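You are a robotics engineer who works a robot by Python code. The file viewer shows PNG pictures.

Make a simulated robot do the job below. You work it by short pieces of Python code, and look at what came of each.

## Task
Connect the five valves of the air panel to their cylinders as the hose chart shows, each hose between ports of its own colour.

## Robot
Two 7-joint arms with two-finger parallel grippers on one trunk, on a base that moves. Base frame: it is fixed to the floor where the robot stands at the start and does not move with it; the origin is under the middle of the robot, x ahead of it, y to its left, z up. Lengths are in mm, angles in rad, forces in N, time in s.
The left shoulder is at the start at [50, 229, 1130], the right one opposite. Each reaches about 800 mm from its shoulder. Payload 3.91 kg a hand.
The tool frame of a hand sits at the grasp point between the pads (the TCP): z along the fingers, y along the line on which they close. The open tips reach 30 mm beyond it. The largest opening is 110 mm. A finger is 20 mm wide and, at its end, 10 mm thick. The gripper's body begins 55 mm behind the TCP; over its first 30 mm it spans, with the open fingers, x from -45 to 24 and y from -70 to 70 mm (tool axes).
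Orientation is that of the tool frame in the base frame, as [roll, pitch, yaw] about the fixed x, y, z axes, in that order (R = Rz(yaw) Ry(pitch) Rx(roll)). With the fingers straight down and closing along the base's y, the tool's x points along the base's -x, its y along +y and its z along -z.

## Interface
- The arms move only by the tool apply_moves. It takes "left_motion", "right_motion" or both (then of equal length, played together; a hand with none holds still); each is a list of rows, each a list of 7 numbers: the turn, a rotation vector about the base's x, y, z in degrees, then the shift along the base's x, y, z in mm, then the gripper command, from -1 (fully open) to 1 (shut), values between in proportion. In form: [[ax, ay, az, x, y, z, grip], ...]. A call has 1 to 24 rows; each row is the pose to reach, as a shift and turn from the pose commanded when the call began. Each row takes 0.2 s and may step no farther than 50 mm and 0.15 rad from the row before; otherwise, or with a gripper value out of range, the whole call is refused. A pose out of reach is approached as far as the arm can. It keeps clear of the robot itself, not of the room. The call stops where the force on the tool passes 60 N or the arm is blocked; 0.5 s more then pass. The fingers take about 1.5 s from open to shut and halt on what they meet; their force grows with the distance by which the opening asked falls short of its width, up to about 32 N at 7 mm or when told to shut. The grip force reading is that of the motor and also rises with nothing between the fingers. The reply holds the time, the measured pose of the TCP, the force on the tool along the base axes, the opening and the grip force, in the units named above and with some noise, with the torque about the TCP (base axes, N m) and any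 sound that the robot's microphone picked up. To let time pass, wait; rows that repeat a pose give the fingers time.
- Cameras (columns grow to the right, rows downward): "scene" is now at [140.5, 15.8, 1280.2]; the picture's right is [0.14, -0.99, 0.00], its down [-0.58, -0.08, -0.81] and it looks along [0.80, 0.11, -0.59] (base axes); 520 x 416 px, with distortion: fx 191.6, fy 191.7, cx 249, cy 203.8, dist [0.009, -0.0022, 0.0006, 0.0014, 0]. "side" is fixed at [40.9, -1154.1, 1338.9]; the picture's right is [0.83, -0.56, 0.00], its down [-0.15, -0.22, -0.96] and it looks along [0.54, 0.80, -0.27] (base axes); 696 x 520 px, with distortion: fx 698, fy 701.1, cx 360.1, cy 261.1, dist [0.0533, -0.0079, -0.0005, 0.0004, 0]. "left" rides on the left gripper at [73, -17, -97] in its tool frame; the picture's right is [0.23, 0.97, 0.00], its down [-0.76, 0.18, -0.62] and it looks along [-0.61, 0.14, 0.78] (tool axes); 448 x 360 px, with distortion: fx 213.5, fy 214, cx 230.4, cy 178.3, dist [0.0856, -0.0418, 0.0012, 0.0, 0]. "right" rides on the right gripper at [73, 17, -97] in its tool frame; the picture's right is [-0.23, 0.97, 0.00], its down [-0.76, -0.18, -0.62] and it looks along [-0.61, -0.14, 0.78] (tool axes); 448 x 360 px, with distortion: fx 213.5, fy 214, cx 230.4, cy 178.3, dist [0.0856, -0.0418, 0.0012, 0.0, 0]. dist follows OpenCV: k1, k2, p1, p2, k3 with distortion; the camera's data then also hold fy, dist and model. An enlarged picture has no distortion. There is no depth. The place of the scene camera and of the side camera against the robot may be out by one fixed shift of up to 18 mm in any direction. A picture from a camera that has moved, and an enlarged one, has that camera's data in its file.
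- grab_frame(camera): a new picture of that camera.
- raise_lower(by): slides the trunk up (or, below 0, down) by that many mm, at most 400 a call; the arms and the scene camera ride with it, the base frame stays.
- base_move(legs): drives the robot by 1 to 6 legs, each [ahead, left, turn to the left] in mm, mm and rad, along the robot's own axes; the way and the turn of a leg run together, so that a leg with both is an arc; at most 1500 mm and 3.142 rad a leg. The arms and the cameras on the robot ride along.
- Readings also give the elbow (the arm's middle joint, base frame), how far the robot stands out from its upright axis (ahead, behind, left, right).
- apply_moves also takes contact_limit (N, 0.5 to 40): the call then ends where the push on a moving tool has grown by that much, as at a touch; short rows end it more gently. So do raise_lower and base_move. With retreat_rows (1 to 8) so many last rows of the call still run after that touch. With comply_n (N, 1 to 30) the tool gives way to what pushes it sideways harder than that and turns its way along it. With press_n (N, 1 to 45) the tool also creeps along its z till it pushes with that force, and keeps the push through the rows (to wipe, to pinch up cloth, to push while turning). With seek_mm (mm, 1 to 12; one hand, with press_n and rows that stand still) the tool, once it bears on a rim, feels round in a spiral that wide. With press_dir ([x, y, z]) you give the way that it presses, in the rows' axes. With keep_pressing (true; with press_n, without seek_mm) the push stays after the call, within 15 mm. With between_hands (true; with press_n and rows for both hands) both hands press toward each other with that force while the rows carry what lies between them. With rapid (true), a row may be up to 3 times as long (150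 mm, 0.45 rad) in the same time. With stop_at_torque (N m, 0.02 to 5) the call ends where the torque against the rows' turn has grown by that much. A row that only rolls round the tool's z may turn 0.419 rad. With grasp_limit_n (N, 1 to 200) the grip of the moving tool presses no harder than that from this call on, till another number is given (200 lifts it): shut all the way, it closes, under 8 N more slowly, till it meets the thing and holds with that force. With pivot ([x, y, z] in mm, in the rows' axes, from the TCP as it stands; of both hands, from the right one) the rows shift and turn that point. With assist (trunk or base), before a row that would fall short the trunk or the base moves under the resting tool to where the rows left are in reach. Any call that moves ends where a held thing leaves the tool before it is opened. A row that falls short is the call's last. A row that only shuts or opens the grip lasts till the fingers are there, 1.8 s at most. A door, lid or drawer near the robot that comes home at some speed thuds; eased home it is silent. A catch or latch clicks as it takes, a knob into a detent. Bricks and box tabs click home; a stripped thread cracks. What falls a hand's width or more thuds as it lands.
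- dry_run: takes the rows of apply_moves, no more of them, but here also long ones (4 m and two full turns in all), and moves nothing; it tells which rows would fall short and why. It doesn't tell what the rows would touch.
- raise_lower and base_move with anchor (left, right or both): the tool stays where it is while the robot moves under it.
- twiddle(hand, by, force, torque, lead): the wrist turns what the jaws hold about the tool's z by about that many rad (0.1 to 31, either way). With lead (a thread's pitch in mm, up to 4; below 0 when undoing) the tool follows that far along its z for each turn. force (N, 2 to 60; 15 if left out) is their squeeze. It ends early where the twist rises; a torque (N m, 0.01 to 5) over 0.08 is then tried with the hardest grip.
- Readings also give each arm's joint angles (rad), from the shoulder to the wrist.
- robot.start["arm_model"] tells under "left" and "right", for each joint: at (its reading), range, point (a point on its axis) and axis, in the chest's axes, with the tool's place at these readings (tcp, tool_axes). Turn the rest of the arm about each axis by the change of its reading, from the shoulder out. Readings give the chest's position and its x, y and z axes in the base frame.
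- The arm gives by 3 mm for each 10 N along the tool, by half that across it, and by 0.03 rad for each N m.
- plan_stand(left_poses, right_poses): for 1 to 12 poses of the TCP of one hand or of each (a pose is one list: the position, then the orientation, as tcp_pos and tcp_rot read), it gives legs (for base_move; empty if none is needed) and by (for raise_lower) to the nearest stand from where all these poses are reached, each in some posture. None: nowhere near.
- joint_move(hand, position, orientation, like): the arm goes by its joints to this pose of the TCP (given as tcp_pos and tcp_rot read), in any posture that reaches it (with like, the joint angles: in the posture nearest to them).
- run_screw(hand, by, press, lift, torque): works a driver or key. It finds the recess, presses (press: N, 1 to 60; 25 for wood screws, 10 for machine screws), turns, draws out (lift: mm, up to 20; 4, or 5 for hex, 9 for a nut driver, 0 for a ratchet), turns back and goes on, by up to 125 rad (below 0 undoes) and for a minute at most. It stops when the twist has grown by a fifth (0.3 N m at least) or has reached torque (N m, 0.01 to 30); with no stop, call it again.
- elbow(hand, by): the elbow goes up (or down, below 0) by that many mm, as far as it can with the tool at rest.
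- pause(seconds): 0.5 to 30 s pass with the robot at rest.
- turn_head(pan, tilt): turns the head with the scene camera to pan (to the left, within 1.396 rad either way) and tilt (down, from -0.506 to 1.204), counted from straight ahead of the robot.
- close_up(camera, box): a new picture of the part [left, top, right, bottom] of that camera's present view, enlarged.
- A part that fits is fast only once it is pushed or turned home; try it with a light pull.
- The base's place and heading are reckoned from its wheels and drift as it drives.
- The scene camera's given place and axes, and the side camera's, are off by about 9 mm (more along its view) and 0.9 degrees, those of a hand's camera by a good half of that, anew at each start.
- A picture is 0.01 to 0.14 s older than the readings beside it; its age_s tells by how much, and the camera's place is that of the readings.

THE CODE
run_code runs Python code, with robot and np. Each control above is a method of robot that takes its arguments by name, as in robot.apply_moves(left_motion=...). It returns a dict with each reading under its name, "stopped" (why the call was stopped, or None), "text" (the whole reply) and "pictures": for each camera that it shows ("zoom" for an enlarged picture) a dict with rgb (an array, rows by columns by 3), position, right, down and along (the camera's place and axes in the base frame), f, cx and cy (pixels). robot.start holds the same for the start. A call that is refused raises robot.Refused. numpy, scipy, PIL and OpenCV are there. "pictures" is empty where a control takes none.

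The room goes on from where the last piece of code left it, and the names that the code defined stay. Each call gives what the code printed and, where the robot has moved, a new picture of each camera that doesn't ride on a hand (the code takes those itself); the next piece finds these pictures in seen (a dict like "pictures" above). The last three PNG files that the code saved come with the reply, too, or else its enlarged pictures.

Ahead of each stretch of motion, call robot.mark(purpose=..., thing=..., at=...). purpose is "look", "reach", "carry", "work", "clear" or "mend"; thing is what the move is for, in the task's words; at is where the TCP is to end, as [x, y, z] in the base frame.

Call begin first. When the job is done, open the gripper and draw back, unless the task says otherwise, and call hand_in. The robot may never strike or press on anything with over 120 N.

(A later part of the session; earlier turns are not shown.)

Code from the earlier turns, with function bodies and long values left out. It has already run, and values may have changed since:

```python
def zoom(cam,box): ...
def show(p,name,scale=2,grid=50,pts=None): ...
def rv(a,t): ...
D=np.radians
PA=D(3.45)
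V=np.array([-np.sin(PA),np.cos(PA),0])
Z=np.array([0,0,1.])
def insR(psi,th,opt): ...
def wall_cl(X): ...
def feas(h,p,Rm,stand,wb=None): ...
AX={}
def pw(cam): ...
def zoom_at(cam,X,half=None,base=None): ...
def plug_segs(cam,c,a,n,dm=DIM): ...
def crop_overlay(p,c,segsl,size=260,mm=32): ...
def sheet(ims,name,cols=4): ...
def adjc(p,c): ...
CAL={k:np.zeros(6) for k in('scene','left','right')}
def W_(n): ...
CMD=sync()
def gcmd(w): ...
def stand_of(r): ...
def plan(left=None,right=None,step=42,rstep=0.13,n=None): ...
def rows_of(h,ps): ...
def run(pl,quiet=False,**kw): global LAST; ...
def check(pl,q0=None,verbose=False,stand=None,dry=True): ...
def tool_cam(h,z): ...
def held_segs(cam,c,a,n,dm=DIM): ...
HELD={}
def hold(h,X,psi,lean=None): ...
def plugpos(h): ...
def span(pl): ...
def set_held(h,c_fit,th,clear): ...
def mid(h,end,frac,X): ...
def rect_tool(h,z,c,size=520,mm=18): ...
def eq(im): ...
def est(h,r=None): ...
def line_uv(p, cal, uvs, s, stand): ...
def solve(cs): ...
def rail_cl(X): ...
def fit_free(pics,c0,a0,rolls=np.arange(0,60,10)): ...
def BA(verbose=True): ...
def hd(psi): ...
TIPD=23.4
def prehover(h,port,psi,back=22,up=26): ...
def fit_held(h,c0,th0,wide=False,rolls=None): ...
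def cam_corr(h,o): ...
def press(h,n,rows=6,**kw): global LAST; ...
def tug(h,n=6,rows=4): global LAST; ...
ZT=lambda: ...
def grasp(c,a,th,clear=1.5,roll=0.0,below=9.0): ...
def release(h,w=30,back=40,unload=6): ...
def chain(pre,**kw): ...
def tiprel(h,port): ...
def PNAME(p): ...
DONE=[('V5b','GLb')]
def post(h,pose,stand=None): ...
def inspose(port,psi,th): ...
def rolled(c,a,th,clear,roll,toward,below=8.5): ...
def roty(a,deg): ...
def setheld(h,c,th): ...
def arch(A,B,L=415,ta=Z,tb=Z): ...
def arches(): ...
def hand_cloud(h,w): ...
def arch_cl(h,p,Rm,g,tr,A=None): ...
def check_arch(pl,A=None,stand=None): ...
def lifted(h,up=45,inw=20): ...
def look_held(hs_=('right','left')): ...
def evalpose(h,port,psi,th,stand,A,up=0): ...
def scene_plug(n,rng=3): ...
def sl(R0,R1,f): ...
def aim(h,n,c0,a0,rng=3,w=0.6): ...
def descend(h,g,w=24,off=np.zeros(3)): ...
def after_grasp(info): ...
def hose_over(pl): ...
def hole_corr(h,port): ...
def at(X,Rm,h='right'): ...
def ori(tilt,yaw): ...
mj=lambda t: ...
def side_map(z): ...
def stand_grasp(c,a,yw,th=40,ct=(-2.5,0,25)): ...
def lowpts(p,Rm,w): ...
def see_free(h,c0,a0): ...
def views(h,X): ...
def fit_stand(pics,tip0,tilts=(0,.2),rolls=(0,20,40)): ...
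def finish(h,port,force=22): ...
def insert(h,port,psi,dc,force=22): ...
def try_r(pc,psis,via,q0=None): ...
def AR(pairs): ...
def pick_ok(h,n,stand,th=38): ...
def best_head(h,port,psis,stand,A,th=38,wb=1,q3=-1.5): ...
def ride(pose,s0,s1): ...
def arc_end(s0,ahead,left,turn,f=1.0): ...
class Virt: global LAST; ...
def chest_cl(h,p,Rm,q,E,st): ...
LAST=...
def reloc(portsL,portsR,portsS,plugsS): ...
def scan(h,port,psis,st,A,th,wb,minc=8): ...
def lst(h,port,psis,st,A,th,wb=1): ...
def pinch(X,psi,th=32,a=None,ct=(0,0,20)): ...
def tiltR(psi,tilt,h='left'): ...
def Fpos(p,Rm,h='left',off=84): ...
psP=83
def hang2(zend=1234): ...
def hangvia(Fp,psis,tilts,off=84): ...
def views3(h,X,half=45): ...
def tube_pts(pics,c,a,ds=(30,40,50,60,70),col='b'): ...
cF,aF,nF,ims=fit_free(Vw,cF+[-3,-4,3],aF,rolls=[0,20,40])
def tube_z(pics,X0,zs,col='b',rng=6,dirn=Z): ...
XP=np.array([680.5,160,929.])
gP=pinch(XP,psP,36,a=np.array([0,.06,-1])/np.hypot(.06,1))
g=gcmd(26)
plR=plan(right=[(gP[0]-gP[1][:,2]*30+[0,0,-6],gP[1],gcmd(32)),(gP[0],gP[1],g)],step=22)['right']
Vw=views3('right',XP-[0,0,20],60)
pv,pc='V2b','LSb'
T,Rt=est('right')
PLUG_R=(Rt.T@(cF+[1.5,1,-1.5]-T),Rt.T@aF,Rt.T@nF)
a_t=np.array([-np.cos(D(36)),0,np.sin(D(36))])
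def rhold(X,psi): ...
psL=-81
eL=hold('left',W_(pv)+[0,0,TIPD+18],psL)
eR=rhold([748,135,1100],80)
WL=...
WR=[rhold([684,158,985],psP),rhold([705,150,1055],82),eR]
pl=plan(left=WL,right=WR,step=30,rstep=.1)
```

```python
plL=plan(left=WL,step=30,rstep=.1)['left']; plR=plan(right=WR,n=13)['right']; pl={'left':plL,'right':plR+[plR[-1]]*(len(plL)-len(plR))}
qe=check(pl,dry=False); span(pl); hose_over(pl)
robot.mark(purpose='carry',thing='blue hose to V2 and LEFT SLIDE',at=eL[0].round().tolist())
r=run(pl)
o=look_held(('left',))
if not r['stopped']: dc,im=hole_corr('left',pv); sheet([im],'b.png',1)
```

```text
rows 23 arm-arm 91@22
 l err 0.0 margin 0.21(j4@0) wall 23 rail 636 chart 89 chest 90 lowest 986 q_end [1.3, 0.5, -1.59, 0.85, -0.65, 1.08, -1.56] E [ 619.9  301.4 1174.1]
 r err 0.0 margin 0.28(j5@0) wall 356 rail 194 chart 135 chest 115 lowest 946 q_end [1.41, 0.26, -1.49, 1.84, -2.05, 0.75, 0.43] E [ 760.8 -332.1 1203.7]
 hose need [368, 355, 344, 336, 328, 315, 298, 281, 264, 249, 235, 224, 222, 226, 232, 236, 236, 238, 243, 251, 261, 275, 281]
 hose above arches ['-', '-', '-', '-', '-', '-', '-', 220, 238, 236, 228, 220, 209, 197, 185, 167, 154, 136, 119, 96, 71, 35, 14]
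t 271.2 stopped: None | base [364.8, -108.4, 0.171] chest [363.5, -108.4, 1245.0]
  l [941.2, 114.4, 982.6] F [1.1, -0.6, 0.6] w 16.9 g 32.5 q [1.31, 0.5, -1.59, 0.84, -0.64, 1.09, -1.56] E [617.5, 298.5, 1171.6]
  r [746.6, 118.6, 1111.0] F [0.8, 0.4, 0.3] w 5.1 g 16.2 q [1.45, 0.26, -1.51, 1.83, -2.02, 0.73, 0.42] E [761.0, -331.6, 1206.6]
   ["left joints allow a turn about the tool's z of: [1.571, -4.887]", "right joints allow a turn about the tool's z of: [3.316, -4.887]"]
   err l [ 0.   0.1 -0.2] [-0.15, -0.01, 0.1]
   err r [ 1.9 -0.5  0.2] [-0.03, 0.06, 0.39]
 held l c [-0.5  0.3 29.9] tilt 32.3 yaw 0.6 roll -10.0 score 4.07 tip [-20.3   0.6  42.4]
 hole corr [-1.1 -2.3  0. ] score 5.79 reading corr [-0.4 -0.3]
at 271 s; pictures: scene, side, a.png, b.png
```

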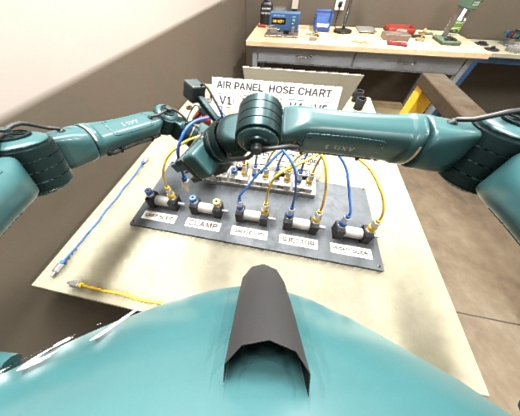

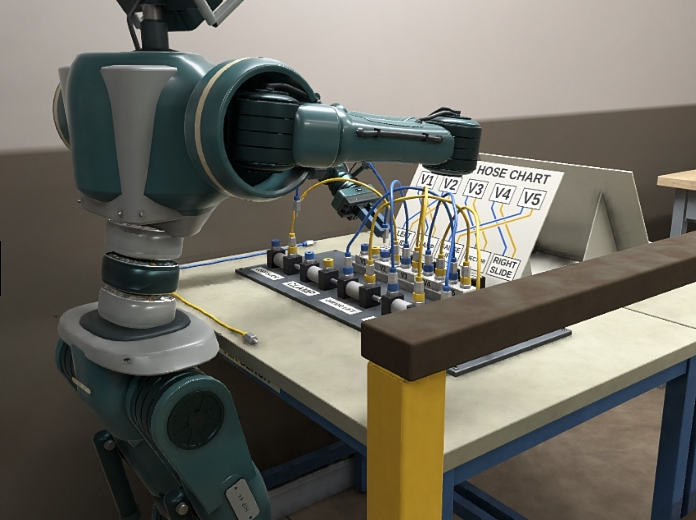

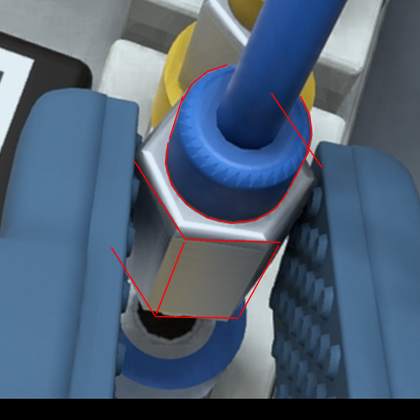

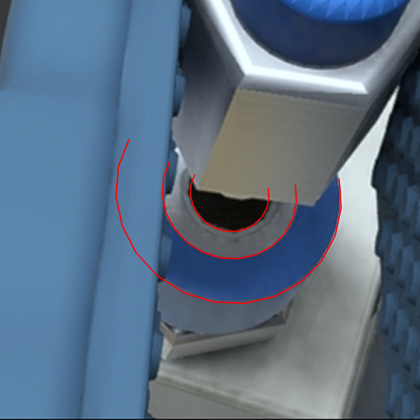

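```python
setheld('left',(-0.3,29.6),32.5)
ok=insert('left',pv,psL,dc); print(ok)
o=look_held(('left',)); print(LAST['right_gripper_width'])
```

```text
t 273.5 stopped: stopped in row 6 (left hand): the force on the tool changed by as much as was asked; the commanded pose now lies on the row's line, as far along as the tool got | base [364.8, -108.5, 0.171] chest [363.8, -108.3, 1244.9]
  l [939.6, 112.1, 958.1] F [0.1, -0.6, -3.7] w 16.9 g 31.6 q [1.24, 0.47, -1.55, 0.78, -0.61, 1.11, -1.65] E [622.3, 293.2, 1151.5]
   ["left joints allow a turn about the tool's z of: [1.396, -5.061]", "stopped in row 6 (left hand): the force on the tool changed by as much as was asked; the commanded pose now lies on the row's line, as far along as the tool got"]
   err l [0.5 1.4 4.1] [0.01, -0.12, 0.06]
 tip rel [-0.6 -1.7 -5.5]
t 275.1 stopped: None | base [364.8, -108.5, 0.171] chest [362.2, -110.1, 1244.7]
  l [939.8, 112.7, 950.8] F [-4.3, 1.8, 19.9] w 16.9 g 32.1 q [1.21, 0.44, -1.53, 0.7, -0.6, 1.14, -1.7] E [622.7, 283.2, 1147.7]
   ["left joints allow a turn about the tool's z of: [1.396, -5.061]", 'heard: snap']
 tip rel [ -0.1  -2.4 -12.7]
t 276.0 stopped: None | base [364.9, -108.5, 0.171] chest [366.2, -107.5, 1244.1]
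  l [940.3, 112.6, 950.8] F [0.0, -1.5, -8.2] w 16.9 g 32.2 q [1.23, 0.46, -1.54, 0.76, -0.62, 1.11, -1.65] E [621.4, 291.4, 1147.6]
   ["left joints allow a turn about the tool's z of: [1.396, -5.061]"]
   rose 1.2
 tip rel [ -0.6  -1.8 -12.3]
True
 held l c [-0.3  0.2 30. ] tilt 33.2 yaw 0.5 roll -3.0 score 4.19 tip [-19.9   0.5  42.8]
5.1
at 276 s; pictures: scene, side, a.png
```

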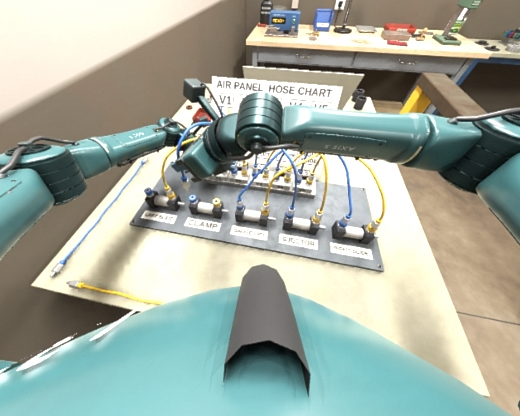

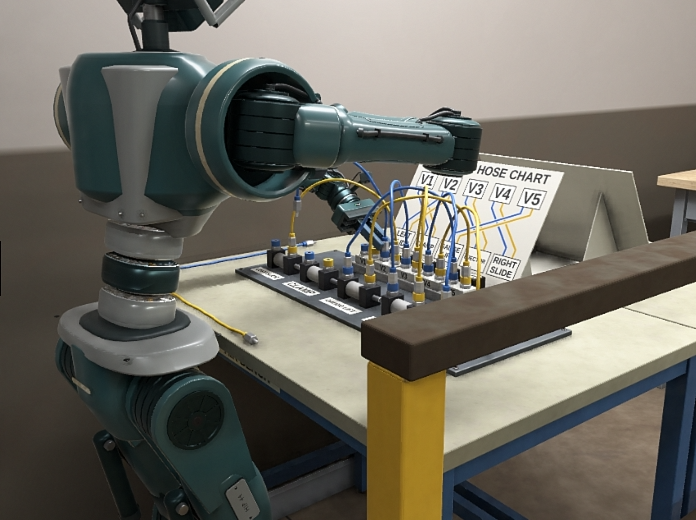

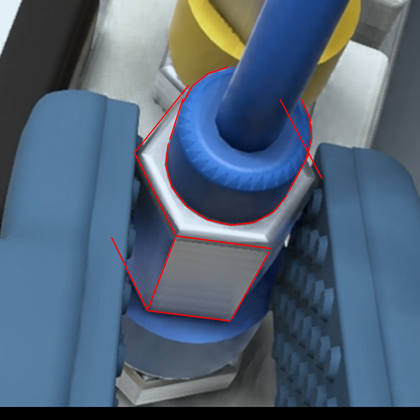

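```python
T,Rt=est('right'); c0=T+Rt@PLUG_R[0]; a0=Rt@PLUG_R[1]; print(c0,a0)
def views2(X): return [adjc(zoom_at('scene',X,base=adjc(pw('scene'),CAL['scene'])),CAL['scene']),side_map(zoom_at('side',X,base=side_map(pw('side'))))]
Vw=views2(c0); sheet([crop_overlay(p_,c0,plug_segs(p_['position'],c0,a0,Rt@PLUG_R[2]),450,45) for p_ in Vw],'a.png',2)
show(zoom('side',[270,130,430,250]),'b.png',1.5)
```

```text
[ 745.1  142.4 1044.4] [-0.1  0.2 -1. ]
at 276 s; pictures: a.png, b.png
```

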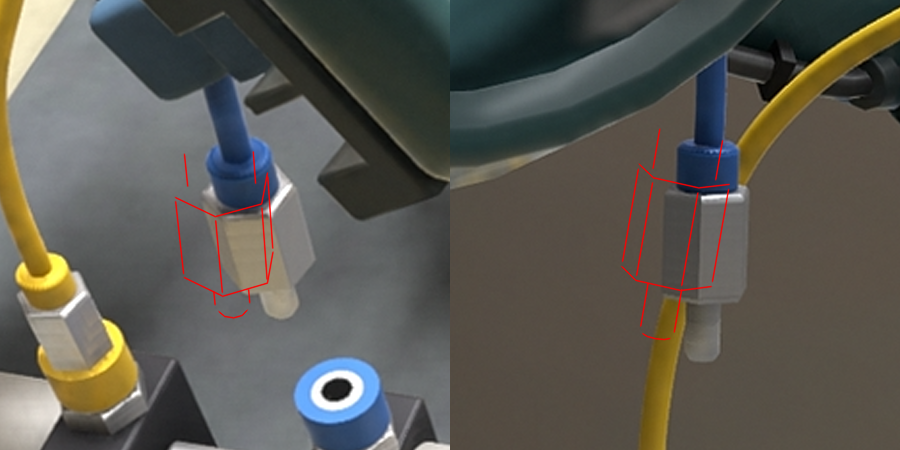

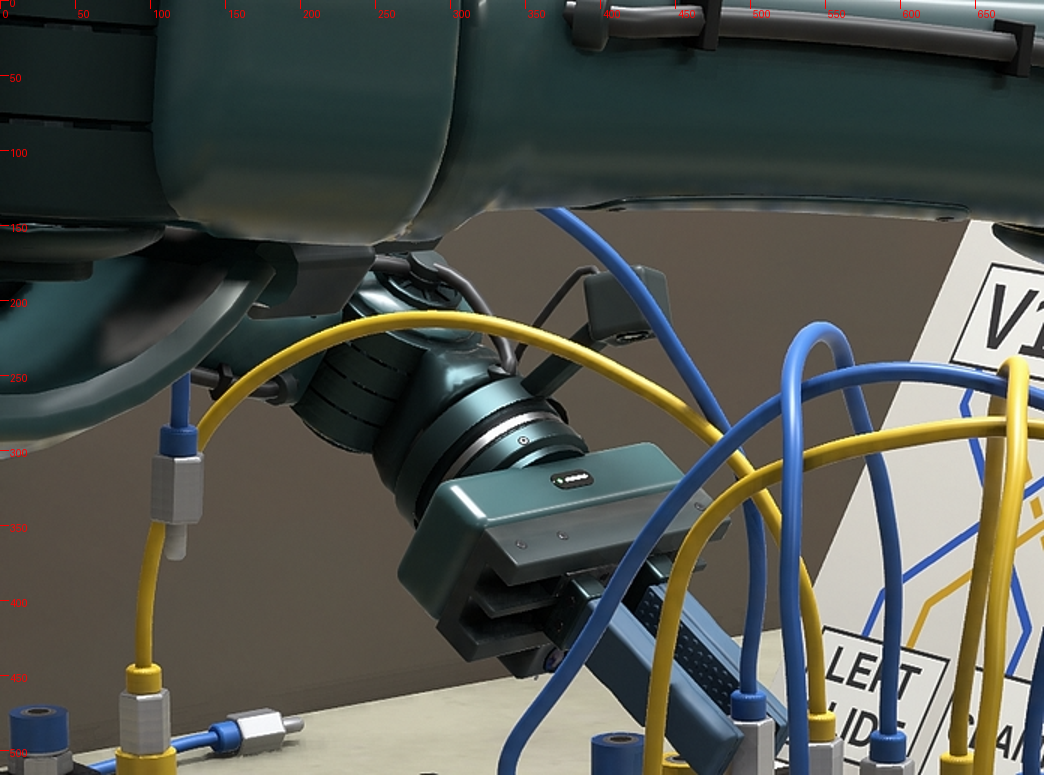

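```python
cF,aF,nF,ims=fit_free(Vw,c0+[3,-6,-1],np.array([0,0,-1.])); sheet(ims,'a.png',2)
T,Rt=est('right'); PLUG_R=(Rt.T@(cF-T),Rt.T@aF,Rt.T@nF); print(PLUG_R)
A=arches(); st=stand_of(LAST)
for k in range(12):
    yw=rv(aF,D(30*k))@nF; p_,R_=stand_grasp(cF,aF,yw,th=34,ct=(-2.6,0,25)); hdg=np.degrees(np.arctan2(R_[1,2],R_[0,2])-PA)
    if -110<hdg<0:
        Q,E=feas('left',p_,R_,st,1); kk=Q[:,2]<0; Q=Q[kk];E=E[kk]; i=np.argmin(np.abs(Q[:,2]+1.6))
        print(k,'flat' if k%2==0 else 'edge','hdg',hdg.round(),'down',np.degrees(np.arcsin(-R_[2,2])).round(),Q[i].round(2).tolist(),E[i],arch_cl('left',p_,R_,.4,(0,0,E[i],p_-190*R_[:,2]),A))
```

```text
fit [ 748.   137.1 1042.4] [-0.061, 0.02, -0.998] [0.82, -0.57, -0.06] offs [-0.8 -0.3] -7.257516032810421
(array([-45.3,  -1.1,  55.7]), array([-0.8, -0.1,  0.6]), array([-0.3,  0.9, -0.3]))
Traceback (most recent call last):
  File "code186", line 8, in <module>
    Q,E=feas('left',p_,R_,st,1); kk=Q[:,2]<0; Q=Q[kk];E=E[kk]; i=np.argmin(np.abs(Q[:,2]+1.6))
                                                                 ~~~~~~~~~^^^^^^^^^^^^^^^^^^^^
ValueError: attempt to get argmin of an empty sequence
at 276 s; pictures: a.png
```

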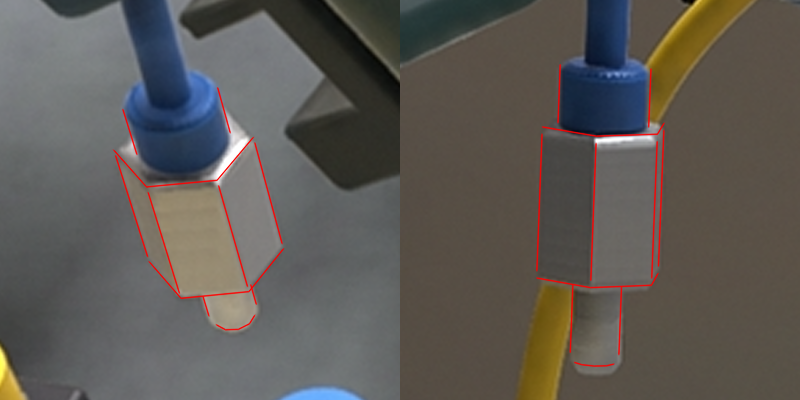

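```python
def flat_grasp(c,a,n,psi,th=34,ct=(-2.6,0,25)):
    yd=np.cross(hd(psi),Z)*-1; yd=insR(D(psi)+PA,D(th),'B')[:,1]
    yw=max([rv(a,D(60*k))@n for k in range(6)],key=lambda v:v@yd); return stand_grasp(c,a,yw,th,ct)
pg,Rg=flat_grasp(cF,aF,nF,-65); print(pg,np.degrees(np.arctan2(Rg[1,2],Rg[0,2])-PA),'far corner',(np.array([-10,0,30])-[-2.6,0,25])@[-np.cos(D(34)),0,np.sin(D(34))])
hz=Rg[:,2]*[1,1,0]; hz/=np.linalg.norm(hz)
preg=(pg-hz*34+[0,0,2],Rg,gcmd(32))
pre,out=release('left',w=28,unload=3); R0=CMD['left'][1]
WL=[out,(np.array([915,235,1015.]),R0,gcmd(28)),(np.array([840,315,1065.]),sl(R0,Rg,.3),gcmd(30)),(np.array([740,305,1075.]),sl(R0,Rg,.7),gcmd(32)),(np.array([705,240,1064.]),Rg,gcmd(32)),preg]
pl=chain({'left':pre},left=WL,step=36,rstep=.115); qe=check(pl,verbose=True); check_arch(pl)
print(robot.dry_run(left_motion=rows_of('left',pl['left'][3::2]+[preg,(pg,Rg,gcmd(32))]))['text'])
with Virt({'left':preg},{},qe,stand_of(LAST)): one={'left':[(pg,Rg,gcmd(32))]}; check(one,dry=False); check_arch(one)
```

```text
[ 740.8  154.2 1059.3] -70.00425325827302 far corner 8.930842554261043
rows 19 arm-arm 29@18
 l err 0.1 margin 0.49(j4@17) wall 10 rail 634 chart 71 chest 212 lowest 949 q_end [1.37, 1.41, -1.58, 2.02, -0.86, 0.79, -1.07] E [ 392.6  436.6 1229.5]
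     [1.22, 0.46, -1.54, 0.77, -0.63, 1.1, -1.65] 0.0 [ 621.1  291.3 1147. ]
     [1.22, 0.46, -1.54, 0.77, -0.63, 1.1, -1.65] 0.0 [ 621.1  291.3 1147. ]
     [1.22, 0.46, -1.54, 0.77, -0.63, 1.1, -1.65] 0.0 [ 621.1  291.3 1147. ]
     [1.24, 0.49, -1.54, 0.8, -0.63, 1.11, -1.64] 0.0 [ 617.4  299.9 1152.7]
     [1.27, 0.56, -1.54, 0.84, -0.62, 1.15, -1.62] 0.0 [ 608.5  316.9 1164.3]
     [1.29, 0.6, -1.53, 0.82, -0.62, 1.22, -1.64] 0.0 [ 601.4  328.  1171.8]
     [1.31, 0.64, -1.53, 0.77, -0.61, 1.3, -1.67] 0.0 [ 596.2  335.7 1177.6]
     [1.33, 0.68, -1.52, 0.75, -0.6, 1.36, -1.68] 0.0 [ 588.2  345.8 1184.6]
     [1.35, 0.76, -1.52, 0.79, -0.6, 1.39, -1.67] 0.0 [ 572.   362.4 1193.1]
     [1.37, 0.85, -1.52, 0.86, -0.61, 1.41, -1.65] 0.0 [ 551.1  379.9 1201.6]
     [1.39, 0.96, -1.52, 0.98, -0.61, 1.4, -1.61] 0.0 [ 522.3  398.7 1209.8]
     [1.39, 1.11, -1.53, 1.19, -0.61, 1.33, -1.55] 0.1 [ 482.1  417.5 1217. ]
     [1.39, 1.24, -1.53, 1.37, -0.62, 1.26, -1.5] 0.0 [ 442.9  429.4 1223.2]
     [1.38, 1.37, -1.54, 1.54, -0.63, 1.21, -1.46] 0.0 [ 404.9  435.7 1229.5]
     [1.38, 1.47, -1.55, 1.71, -0.66, 1.11, -1.4] 0.0 [ 372.4  437.2 1234.7]
     [1.36, 1.52, -1.56, 1.87, -0.7, 1.0, -1.32] 0.0 [ 357.3  436.7 1236.9]
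     [1.36, 1.52, -1.58, 1.98, -0.77, 0.89, -1.22] 0.0 [ 358.9  436.8 1236.2]
     [1.36, 1.44, -1.58, 2.02, -0.84, 0.81, -1.12] 0.0 [ 380.5  437.1 1231.7]
     [1.37, 1.41, -1.58, 2.02, -0.86, 0.79, -1.07] 0.0 [ 392.6  436.6 1229.5]
 dry: every row is in reach
 arch l [16, 16, 16, 27, 36, 39, 44, 57, 66, 62, 58, 52, 59, 66, 65, 60, 61, 57, 54] (16, 'fore', 'V2y-LSy')
every row is in reach
rows 1 arm-arm 7@0
 l err 0.0 margin 0.48(j4@0) wall 17 rail 690 chart 135 chest 212 lowest 1062 q_end [1.38, 1.32, -1.6, 2.04, -0.95, 0.72, -0.96] E [ 418.9  433.8 1225. ]
 arch l [45] (45, 'body', 'V2y-LSy')
at 276 s; pictures: scene, side
```

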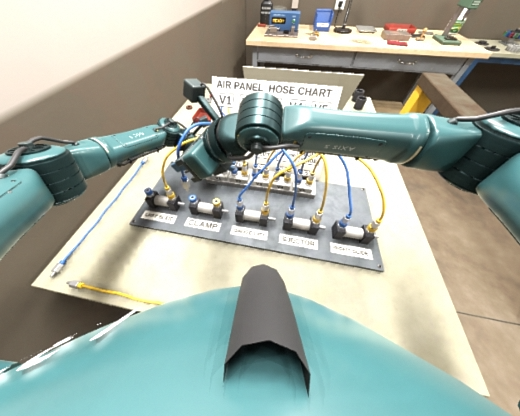

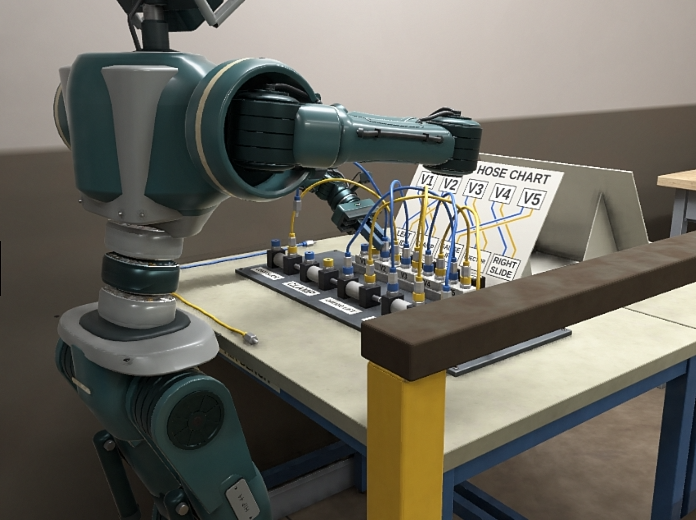

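```python
WL=[out,(np.array([912,228,1015.]),R0,gcmd(28)),(np.array([842,295,1068.]),sl(R0,Rg,.3),gcmd(30)),(np.array([752,285,1078.]),sl(R0,Rg,.7),gcmd(32)),(np.array([715,230,1065.]),Rg,gcmd(32)),preg]
pl=chain({'left':pre},left=WL,step=36,rstep=.115); check(pl,dry=False); check_arch(pl)
robot.mark(purpose='reach',thing='free plug of the blue hose, held out by the right hand',at=pg.round().tolist())
r=run(pl); CMD['left']=est('left')
cF2,aF2,nF2,ims=see_free('left',cF,aF); sheet(ims,'a.png',3); print(cF2-cF)
show(zoom('side',[270,130,430,250]),'b.png',1.5)
```

```text
rows 18 arm-arm 29@17
 l err 0.0 margin 0.49(j4@17) wall 10 rail 634 chart 71 chest 212 lowest 949 q_end [1.38, 1.41, -1.6, 2.02, -0.86, 0.79, -1.07] E [ 392.7  436.6 1230.1]
 arch l [16, 16, 16, 27, 36, 38, 41, 50, 58, 50, 41, 37, 46, 50, 48, 53, 55, 54] (16, 'fore', 'V2y-LSy')
t 280.2 stopped: None | base [364.8, -108.5, 0.171] chest [364.7, -109.3, 1248.3]
  l [725.9, 184.7, 1065.6] F [0.2, -0.3, 0.1] w 31.9 g 0.0 q [1.29, 1.4, -1.51, 2.01, -0.86, 0.8, -1.08] E [390.8, 436.1, 1228.4]
   ["left joints allow a turn about the tool's z of: [1.92, -4.189]"]
   err l [-1.  -0.7  4.4] [-0.44, -0.22, -0.05]
fit [ 747.4  136.2 1043.3] [-0.04, 0.053, -0.998] [0.81, -0.58, -0.06] offs [-0.5 -0.5  0.7 -0.1] -10.355445010102134
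[-0.6 -0.9  0.9]
at 280 s; pictures: scene, side, a.png, b.png
```

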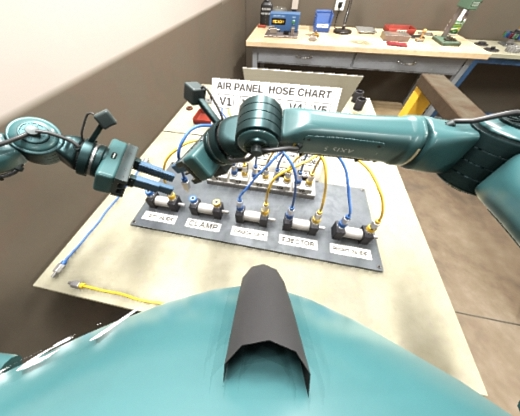

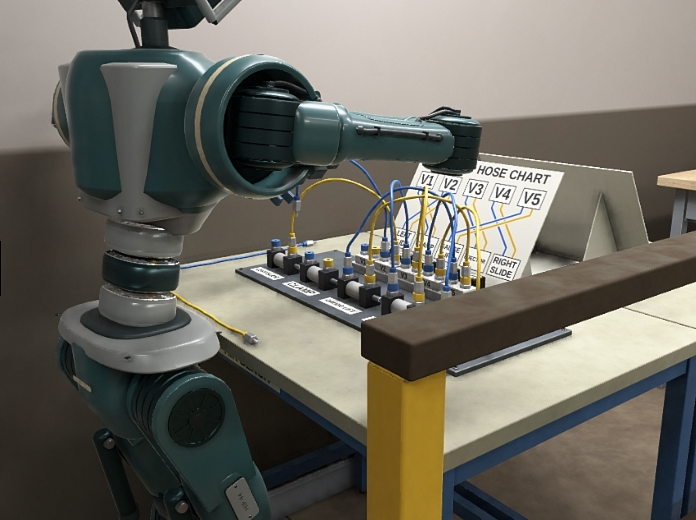

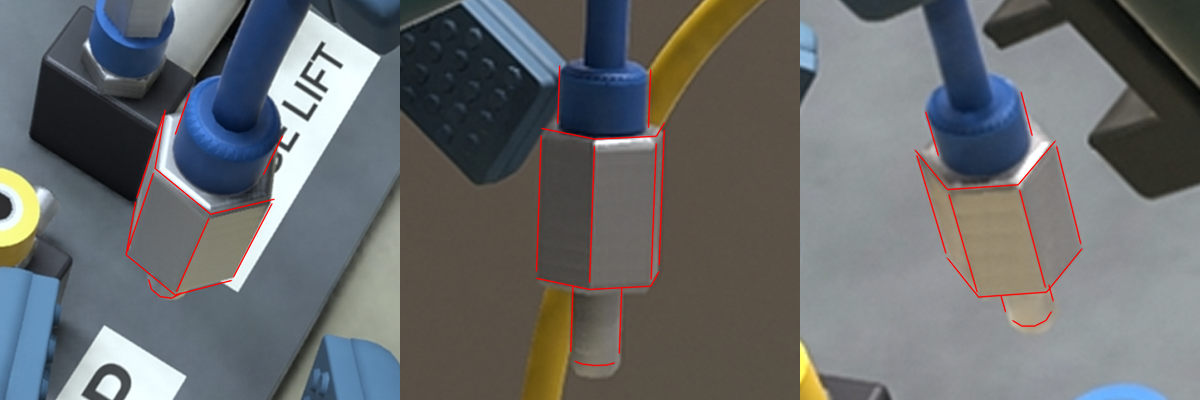

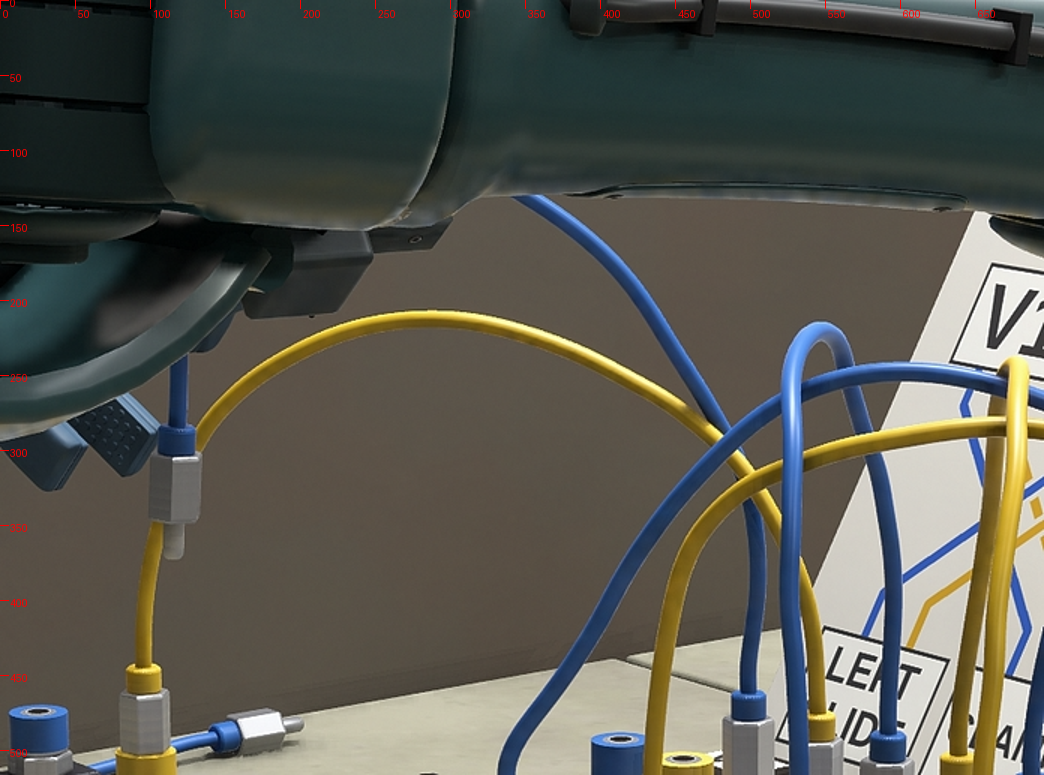

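```python
ct=np.array([-3.0,0,25.5]); pg,Rg=flat_grasp(cF2,aF2,nF2,-65,34,ct); g=gcmd(28); p0,R0=CMD['left']
seq=[(p0*.75+pg*.25,sl(R0,Rg,.4),g),(p0*.35+pg*.65-[0,0,.7],sl(R0,Rg,.9),g),(p0*.08+pg*.92,Rg,g),(pg,Rg,g),(pg,Rg,1.0),(pg,Rg,1.0)]
print(robot.dry_run(left_motion=rows_of('left',seq))['text'])
r=run({'left':seq})
cl,al,im=fit_held('left',ct,34,wide=True); print('far corner',(np.array([-10,0,30])-cl)@al)
T,Rt=est('left'); cw=T+Rt@cl; Vw=views2(cw); sheet([im]+[crop_overlay(p_,cw,plug_segs(p_['position'],cw,Rt@al,Rt[:,1]),420,40) for p_ in Vw],'a.png',3)
```

```text
every row is in reach
t 282.0 stopped: None | base [364.8, -108.5, 0.171] chest [364.0, -108.9, 1245.1]
  l [740.7, 154.8, 1060.9] F [-0.2, 0.2, 0.7] w 14.9 g 32.2 q [1.41, 1.31, -1.61, 2.03, -0.97, 0.74, -0.96] E [422.5, 429.7, 1226.7]
   ["left joints allow a turn about the tool's z of: [2.094, -4.363]"]
   err l [ 1.1  0.3 -1. ] [0.02, 0.23, 0.11]
 held l c [-3.3  0.3 28.1] tilt 34.2 yaw 0.1 roll 29.0 score 3.43 tip [-22.6   0.3  41.2]
far corner 6.635791891351545
at 282 s; pictures: scene, side, a.png
```

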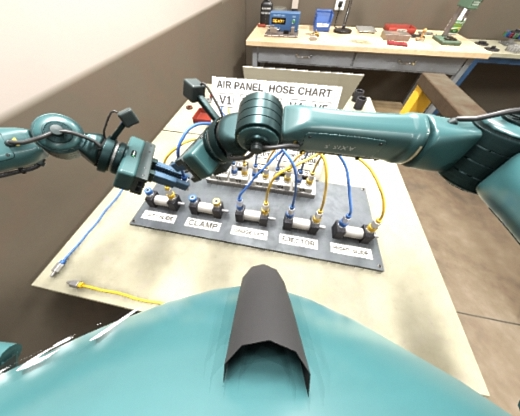

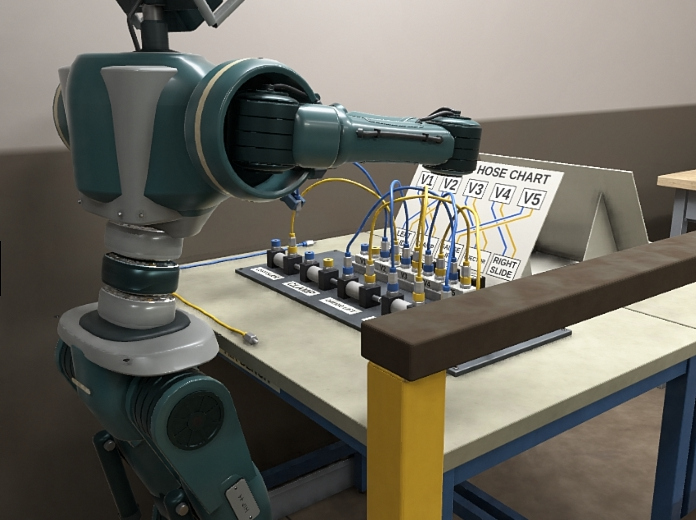

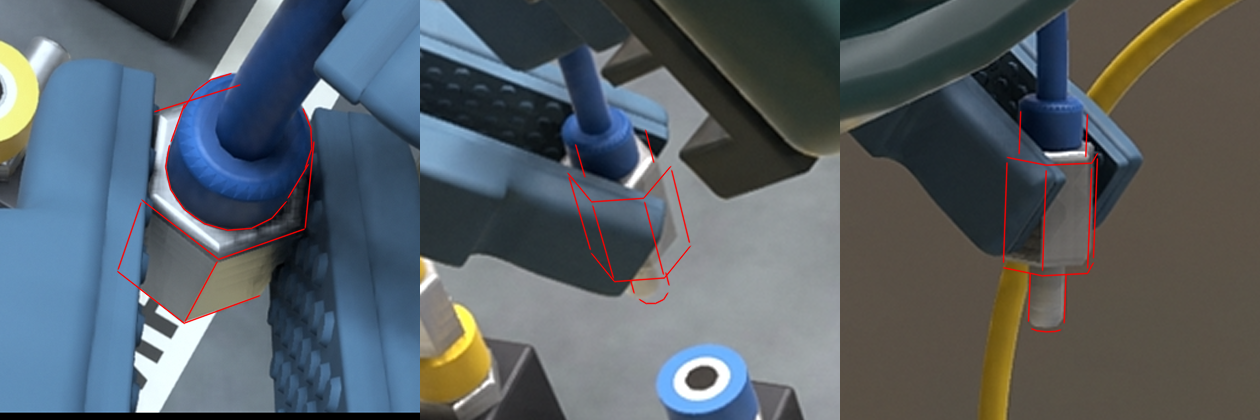

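```python
setheld('left',(-2.5,26.7),34.2)
X=W_('V2b')+[0,0,10.7]; zd=side_map(zoom_at('side',X,base=side_map(pw('side'))))
sheet([crop_overlay(zd,X,plug_segs(zd['position'],X,-Z,hd(az)),300,25) for az in(-81,-61,-41)],'a.png',3)
psL=-68; eL=hold('left',W_(pc)+[0,0,TIPD+18],psL)
pR,RR=CMD['right']; g=gcmd(34); hzR=RR[:,2]*[1,1,0]; hzR/=np.linalg.norm(hzR)
preR=[(pR,RR,g),(pR,RR,g)]
waitR=pinch([690,-110,1000],78,36)+(gcmd(45),)
plR=chain({'right':preR},right=[(pR-hzR*45+[0,0,3],RR,g),(np.array([715,-20,1075.]),sl(RR,waitR[1],.5),gcmd(45)),waitR],step=30,rstep=.1)['right']
plL=plan(left=[hold('left',[728,205,1048],-69),hold('left',[738,285,1030],psL),hold('left',[775,315,995],psL),eL],step=27,rstep=.1)['left']
plL=[(*CMD['left'],1.0)]*4+plL; N=max(len(plL),len(plR)); pad=lambda ps,N:ps+[ps[-1]]*(N-len(ps))
pl={'left':pad(plL,N),'right':pad(plR,N)}; qe=check(pl); check_arch(pl)
```

```text
rows 15 arm-arm 5@0
 l err 0.0 margin 0.48(j4@3) wall 5 rail 689 chart 135 chest 213 lowest 984 q_end [1.22, 1.24, -1.61, 1.3, -0.5, 1.09, -1.73] E [ 435.1  427.  1203.2]
 r err 0.0 margin 0.08(j4@12) wall 385 rail 44 chart 135 chest 79 lowest 1015 q_end [1.18, 1.13, -1.7, 2.43, -2.25, 0.46, 0.24] E [ 634.7 -570.6 1186.1]
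 dry: every row is in reach
 arch l [47, 47, 47, 47, 53, 62, 60, 53, 52, 57, 64, 67, 64, 59, 57] (47, 'body', 'V2y-LSy')
 arch r [72, 72, 75, 66, 66, 65, 62, 67, 72, 75, 82, 87, 89, 89, 89] (62, 'fing', 'V5b-GLb')
at 282 s; pictures: scene, side, a.png
```

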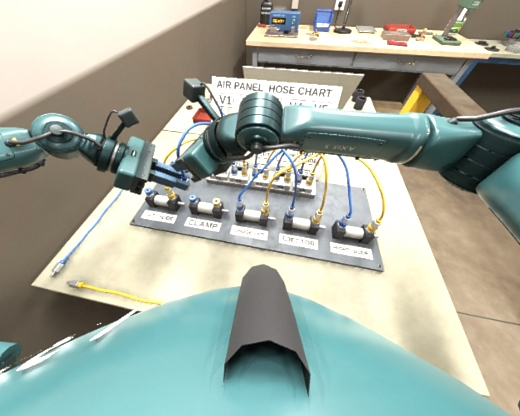

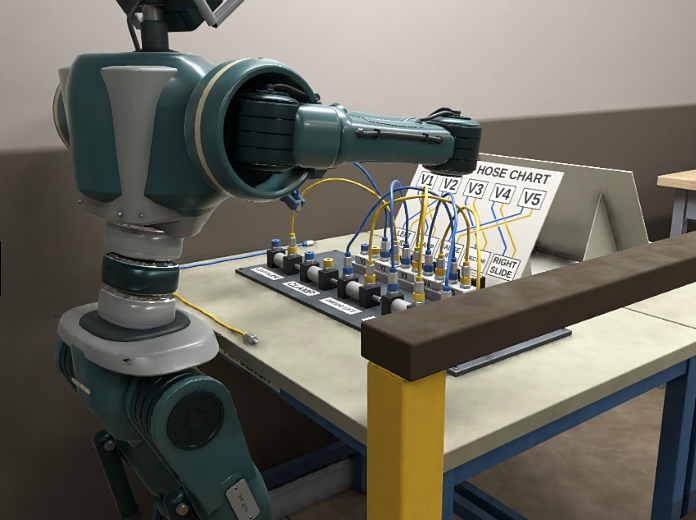

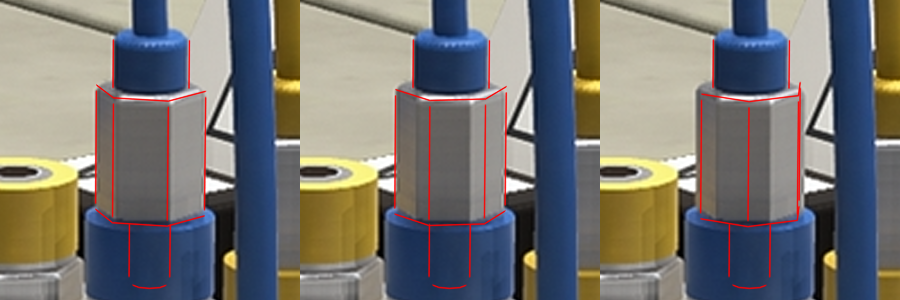

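```python
psL=-52; eL=hold('left',W_(pc)+[0,0,TIPD+18],psL)
waitR=pinch([700,-10,985],82,36)+(gcmd(45),)
plR=chain({'right':preR},right=[(pR-hzR*45+[0,0,0],RR,g),(np.array([718,20,1060.]),sl(RR,waitR[1],.5),gcmd(45)),waitR],step=30,rstep=.1)['right']
plL=plan(left=[hold('left',[730,205,1048],-67),hold('left',[742,280,1030],-60),hold('left',[776,312,995],psL),eL],step=27,rstep=.1)['left']
plL=[(*CMD['left'],1.0)]*4+plL; N=max(len(plL),len(plR))
pl={'left':pad(plL,N),'right':pad(plR,N)}; qe=check(pl); check_arch(pl)
robot.mark(purpose='carry',thing='blue hose to LEFT SLIDE',at=eL[0].round().tolist())
r=run(pl); print('wall',wall_cl(np.array(r['left_elbow']))-65)
o=look_held(('left',))
if not r['stopped']: dc,im=hole_corr('left',pc); sheet([im],'b.png',1)
```

```text
rows 15 arm-arm 5@0
 l err 0.0 margin 0.48(j4@4) wall 11 rail 689 chart 135 chest 213 lowest 984 q_end [1.21, 1.38, -1.64, 1.55, -0.49, 0.74, -1.57] E [ 395.   433.8 1215.6]
 r err 0.0 margin 0.30(j4@10) wall 385 rail 53 chart 135 chest 104 lowest 1000 q_end [1.16, 0.73, -1.66, 2.22, -2.34, 0.56, 0.39] E [ 705.6 -477.  1146.8]
 dry: every row is in reach
 arch l [47, 47, 47, 47, 53, 62, 59, 52, 50, 53, 61, 61, 56, 54, 53] (47, 'body', 'V2y-LSy')
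 arch r [72, 72, 74, 64, 61, 62, 58, 57, 60, 64, 66, 66, 66, 66, 66] (57, 'body', 'V5y-GLy')
t 285.9 stopped: None | base [364.8, -108.5, 0.171] chest [364.0, -107.8, 1245.6]
  l [772.7, 333.8, 981.6] F [0.2, -0.6, -0.5] w 14.9 g 31.7 q [1.15, 1.37, -1.58, 1.54, -0.51, 0.74, -1.56] E [395.1, 428.4, 1215.6]
  r [700.5, -26.3, 998.0] F [-0.9, 0.3, -0.2] w 45.6 g 0.1 q [1.16, 0.73, -1.66, 2.21, -2.32, 0.56, 0.36] E [705.3, -478.5, 1145.9]
   ["left joints allow a turn about the tool's z of: [1.396, -4.887]", "right joints allow a turn about the tool's z of: [3.665, -4.014]"]
   err l [-0.1  1.1 -1.3] [-0.01, 0.12, 0.32]
   err r [ 2.2 -1.3  1.5] [-0.09, 0.04, 0.32]
wall 21.30600000000004
 held l c [-2.6  0.2 27.1] tilt 34.6 yaw -0.1 roll 30.0 score 3.67 tip [-21.9   0.1  40.4]
 hole corr [-0.3 -2.3  0. ] score 5.12 reading corr [-0.5 -1.2]
at 286 s; pictures: scene, side, a.png, b.png
```

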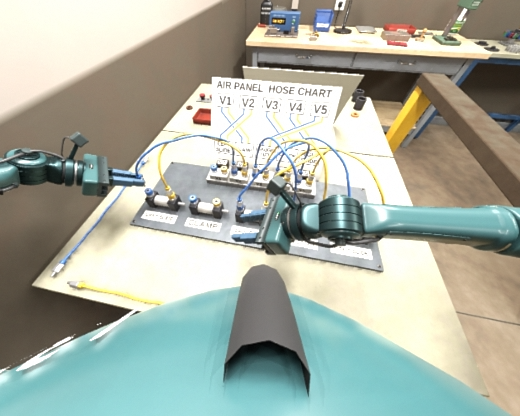

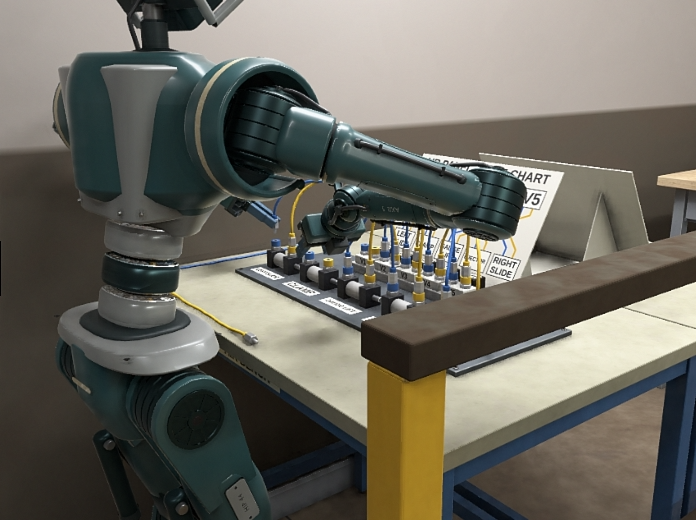

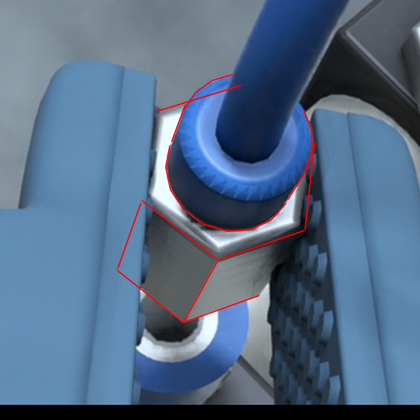

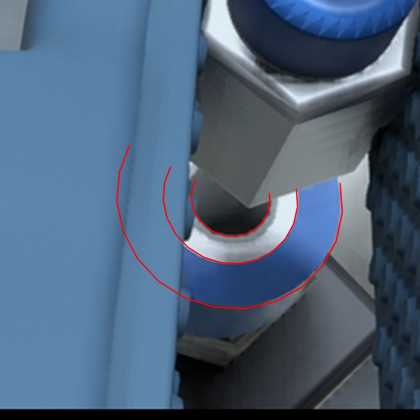

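```python
setheld('left',(-2.5,26.8),34.4)
ok=insert('left',pc,psL,dc); print(ok)
if ok: DONE.append((pv,pc))
show(adjc(zoom('scene',[120,100,270,220]),CAL['scene']),'a.png',2)
```

```text
t 287.9 stopped: stopped in row 6 (left hand): the force on the tool changed by as much as was asked; the commanded pose now lies on the row's line, as far along as the tool got | base [364.9, -108.5, 0.171] chest [364.2, -107.6, 1245.4]
  l [772.1, 331.2, 958.3] F [0.1, -1.4, -5.2] w 14.9 g 31.8 q [1.09, 1.34, -1.57, 1.51, -0.48, 0.72, -1.62] E [401.5, 434.6, 1203.3]
   ["left joints allow a turn about the tool's z of: [1.396, -4.887]", "stopped in row 6 (left hand): the force on the tool changed by as much as was asked; the commanded pose now lies on the row's line, as far along as the tool got"]
   err l [0.4 0.3 2.9] [0.05, -0.01, 0.36]
 tip rel [ 0.4 -1.5 -6.6]
t 289.4 stopped: None | base [364.8, -108.5, 0.171] chest [361.1, -110.9, 1245.2]
  l [771.8, 332.7, 951.5] F [-6.2, 0.7, 20.6] w 14.9 g 31.5 q [1.05, 1.32, -1.56, 1.48, -0.43, 0.72, -1.69] E [405.0, 431.2, 1199.5]
   ["left joints allow a turn about the tool's z of: [1.396, -5.061]", 'heard: snap']
 tip rel [  0.9  -0.8 -13.5]
t 290.4 stopped: None | base [364.9, -108.4, 0.171] chest [365.4, -108.2, 1244.5]
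  l [773.0, 331.3, 953.1] F [0.8, -0.6, -12.1] w 14.9 g 32.0 q [1.08, 1.34, -1.57, 1.5, -0.49, 0.71, -1.62] E [402.1, 432.2, 1201.3]
   ["left joints allow a turn about the tool's z of: [1.396, -4.887]"]
   rose 1.6
 tip rel [  0.8  -0.6 -12.4]
True
at 290 s; pictures: scene, side, a.png
```

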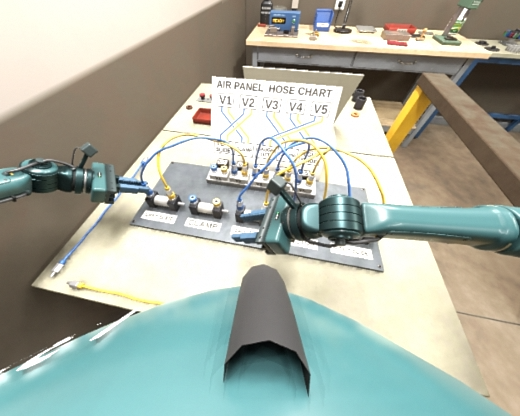

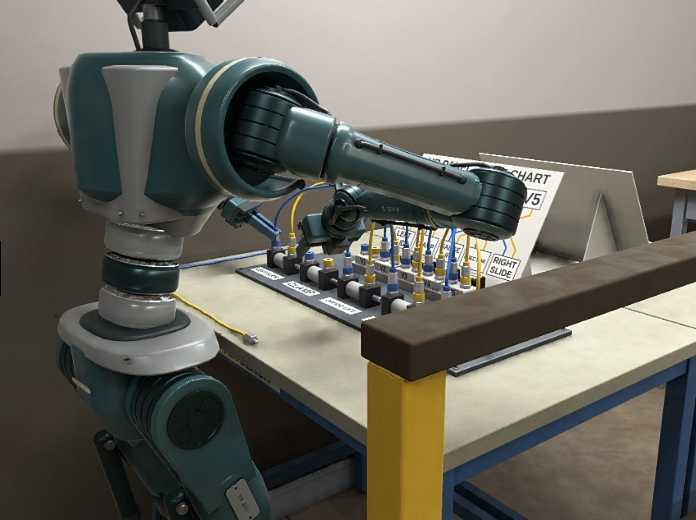

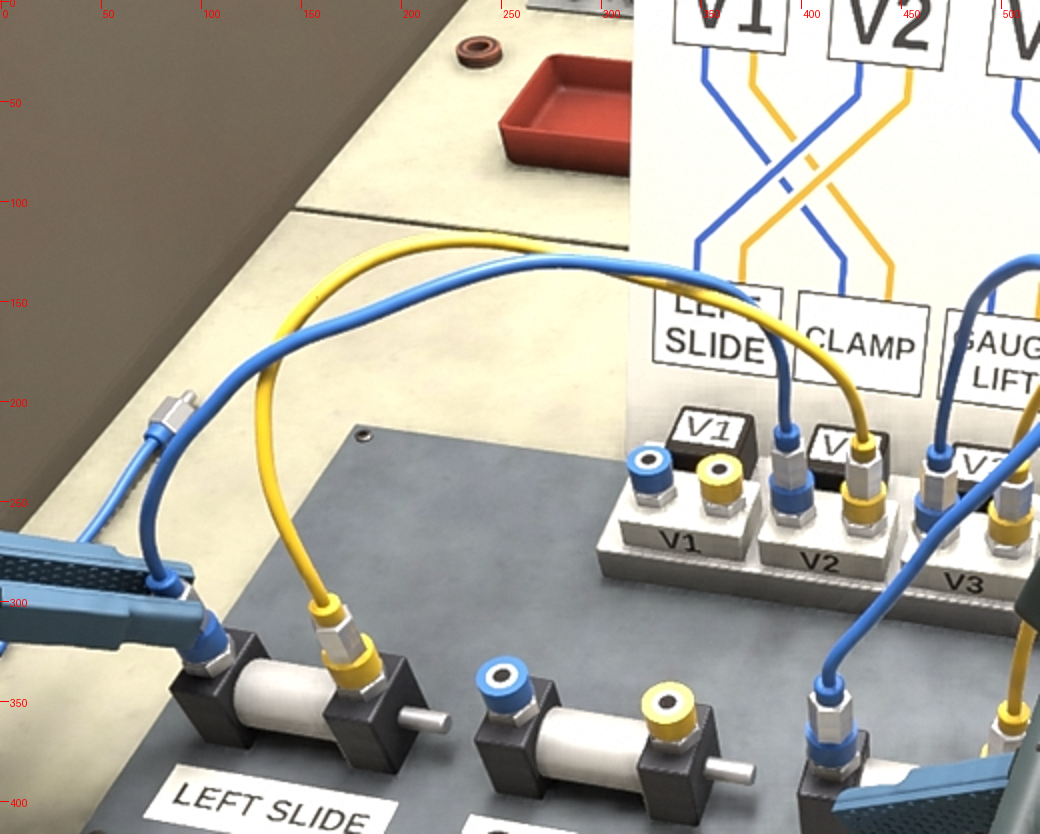

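```python
cL,aL,im1=scene_plug('H1L'); sheet([im1],'a.png',1); print(cL,aL,W_('H1R'),AX['H1R'])
thL=34; gL=grasp(cL,aL,thL,clear=1.6,below=8.5); hovL=(gL[0]+[0,0,35],gL[1],gcmd(30)); print(post('left',gL))
pre,out=release('left',w=28,unload=4); R0=CMD['left'][1]
WL=[out,(np.array([700,350,1000.]),sl(R0,gL[1],.3),gcmd(28)),(np.array([600,355,985.]),sl(R0,gL[1],.7),gcmd(30)),(hovL[0]+[22,0,32],sl(R0,gL[1],.95),gcmd(30)),hovL]
pl=chain({'left':pre},left=WL,step=36,rstep=.118); qe=check(pl,verbose=True); check_arch(pl)
```

```text
scene H1L [-0.4  0.1  0. ] 0.6
[504.5 371.7 857.1] [-0.1  1.   0. ] [536.4 -69.3 857. ] [ 0.1 -1.  -0. ]
n 4 m 0.17 q [-0.15, 1.46, -0.73, 2.33, -2.7, 1.56, -0.57] E [ 330.1  429.2 1194.6]
rows 20 arm-arm 237@17
 l err 0.0 margin 0.08(j4@18) wall 7 rail 775 chart 135 chest 153 lowest 933 q_end [0.99, 1.57, -1.81, 2.42, -2.6, 1.56, -0.55] E [ 335.1  433.7 1230.1]
     [1.07, 1.33, -1.57, 1.5, -0.48, 0.71, -1.63] 0.0 [ 404.7  432.1 1200.4]
     [1.07, 1.33, -1.57, 1.5, -0.48, 0.71, -1.63] 0.0 [ 404.7  432.1 1200.4]
     [1.07, 1.33, -1.57, 1.5, -0.48, 0.71, -1.63] 0.0 [ 404.7  432.1 1200.4]
     [1.09, 1.36, -1.56, 1.51, -0.48, 0.74, -1.62] 0.0 [ 396.6  433.5 1206. ]
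     [1.12, 1.44, -1.56, 1.55, -0.52, 0.79, -1.59] 0.0 [ 376.3  435.6 1218.9]
     [1.19, 1.49, -1.57, 1.63, -0.72, 0.81, -1.45] 0.0 [ 365.   436.  1227.2]
     [1.23, 1.52, -1.56, 1.7, -0.91, 0.84, -1.31] 0.0 [ 357.1  435.9 1232.4]
     [1.27, 1.54, -1.55, 1.77, -1.08, 0.9, -1.2] 0.0 [ 351.4  435.6 1235.7]
     [1.29, 1.55, -1.54, 1.84, -1.24, 0.96, -1.1] 0.0 [ 346.3  435.2 1238. ]
     [1.3, 1.57, -1.53, 1.91, -1.37, 1.02, -1.03] 0.0 [ 340.6  434.7 1240.1]
     [1.31, 1.59, -1.53, 1.98, -1.49, 1.09, -0.98] 0.0 [ 334.6  434.  1241.9]
     [1.3, 1.61, -1.53, 2.05, -1.6, 1.15, -0.93] 0.0 [ 328.5  433.1 1243.6]
     [1.29, 1.63, -1.53, 2.12, -1.72, 1.22, -0.89] 0.0 [ 322.6  432.1 1245.2]
     [1.28, 1.65, -1.54, 2.2, -1.83, 1.28, -0.86] 0.0 [ 317.6  431.2 1246.5]
     [1.25, 1.66, -1.56, 2.27, -1.94, 1.35, -0.82] 0.0 [ 314.1  430.5 1247.5]
     [1.22, 1.67, -1.59, 2.34, -2.07, 1.41, -0.77] 0.0 [ 312.3  430.2 1247.9]
     [1.17, 1.67, -1.63, 2.4, -2.21, 1.47, -0.72] 0.0 [ 313.2  430.4 1247.1]
     [1.11, 1.64, -1.69, 2.44, -2.37, 1.53, -0.66] 0.0 [ 318.8  431.5 1243.5]
     [1.02, 1.6, -1.78, 2.44, -2.53, 1.56, -0.58] 0.0 [ 329.   433.  1235.4]
     [0.99, 1.57, -1.81, 2.42, -2.6, 1.56, -0.55] 0.0 [ 335.1  433.7 1230.1]
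 dry: every row is in reach
 arch l [8, 12, 12, 10, 24, 30, 36, 44, 54, 68, 85, 103, 121, 131, 143, 157, 173, 190, 210, 217] (8, 'fing', 'V2b-LSb')
at 290 s; pictures: scene, side, a.png
```

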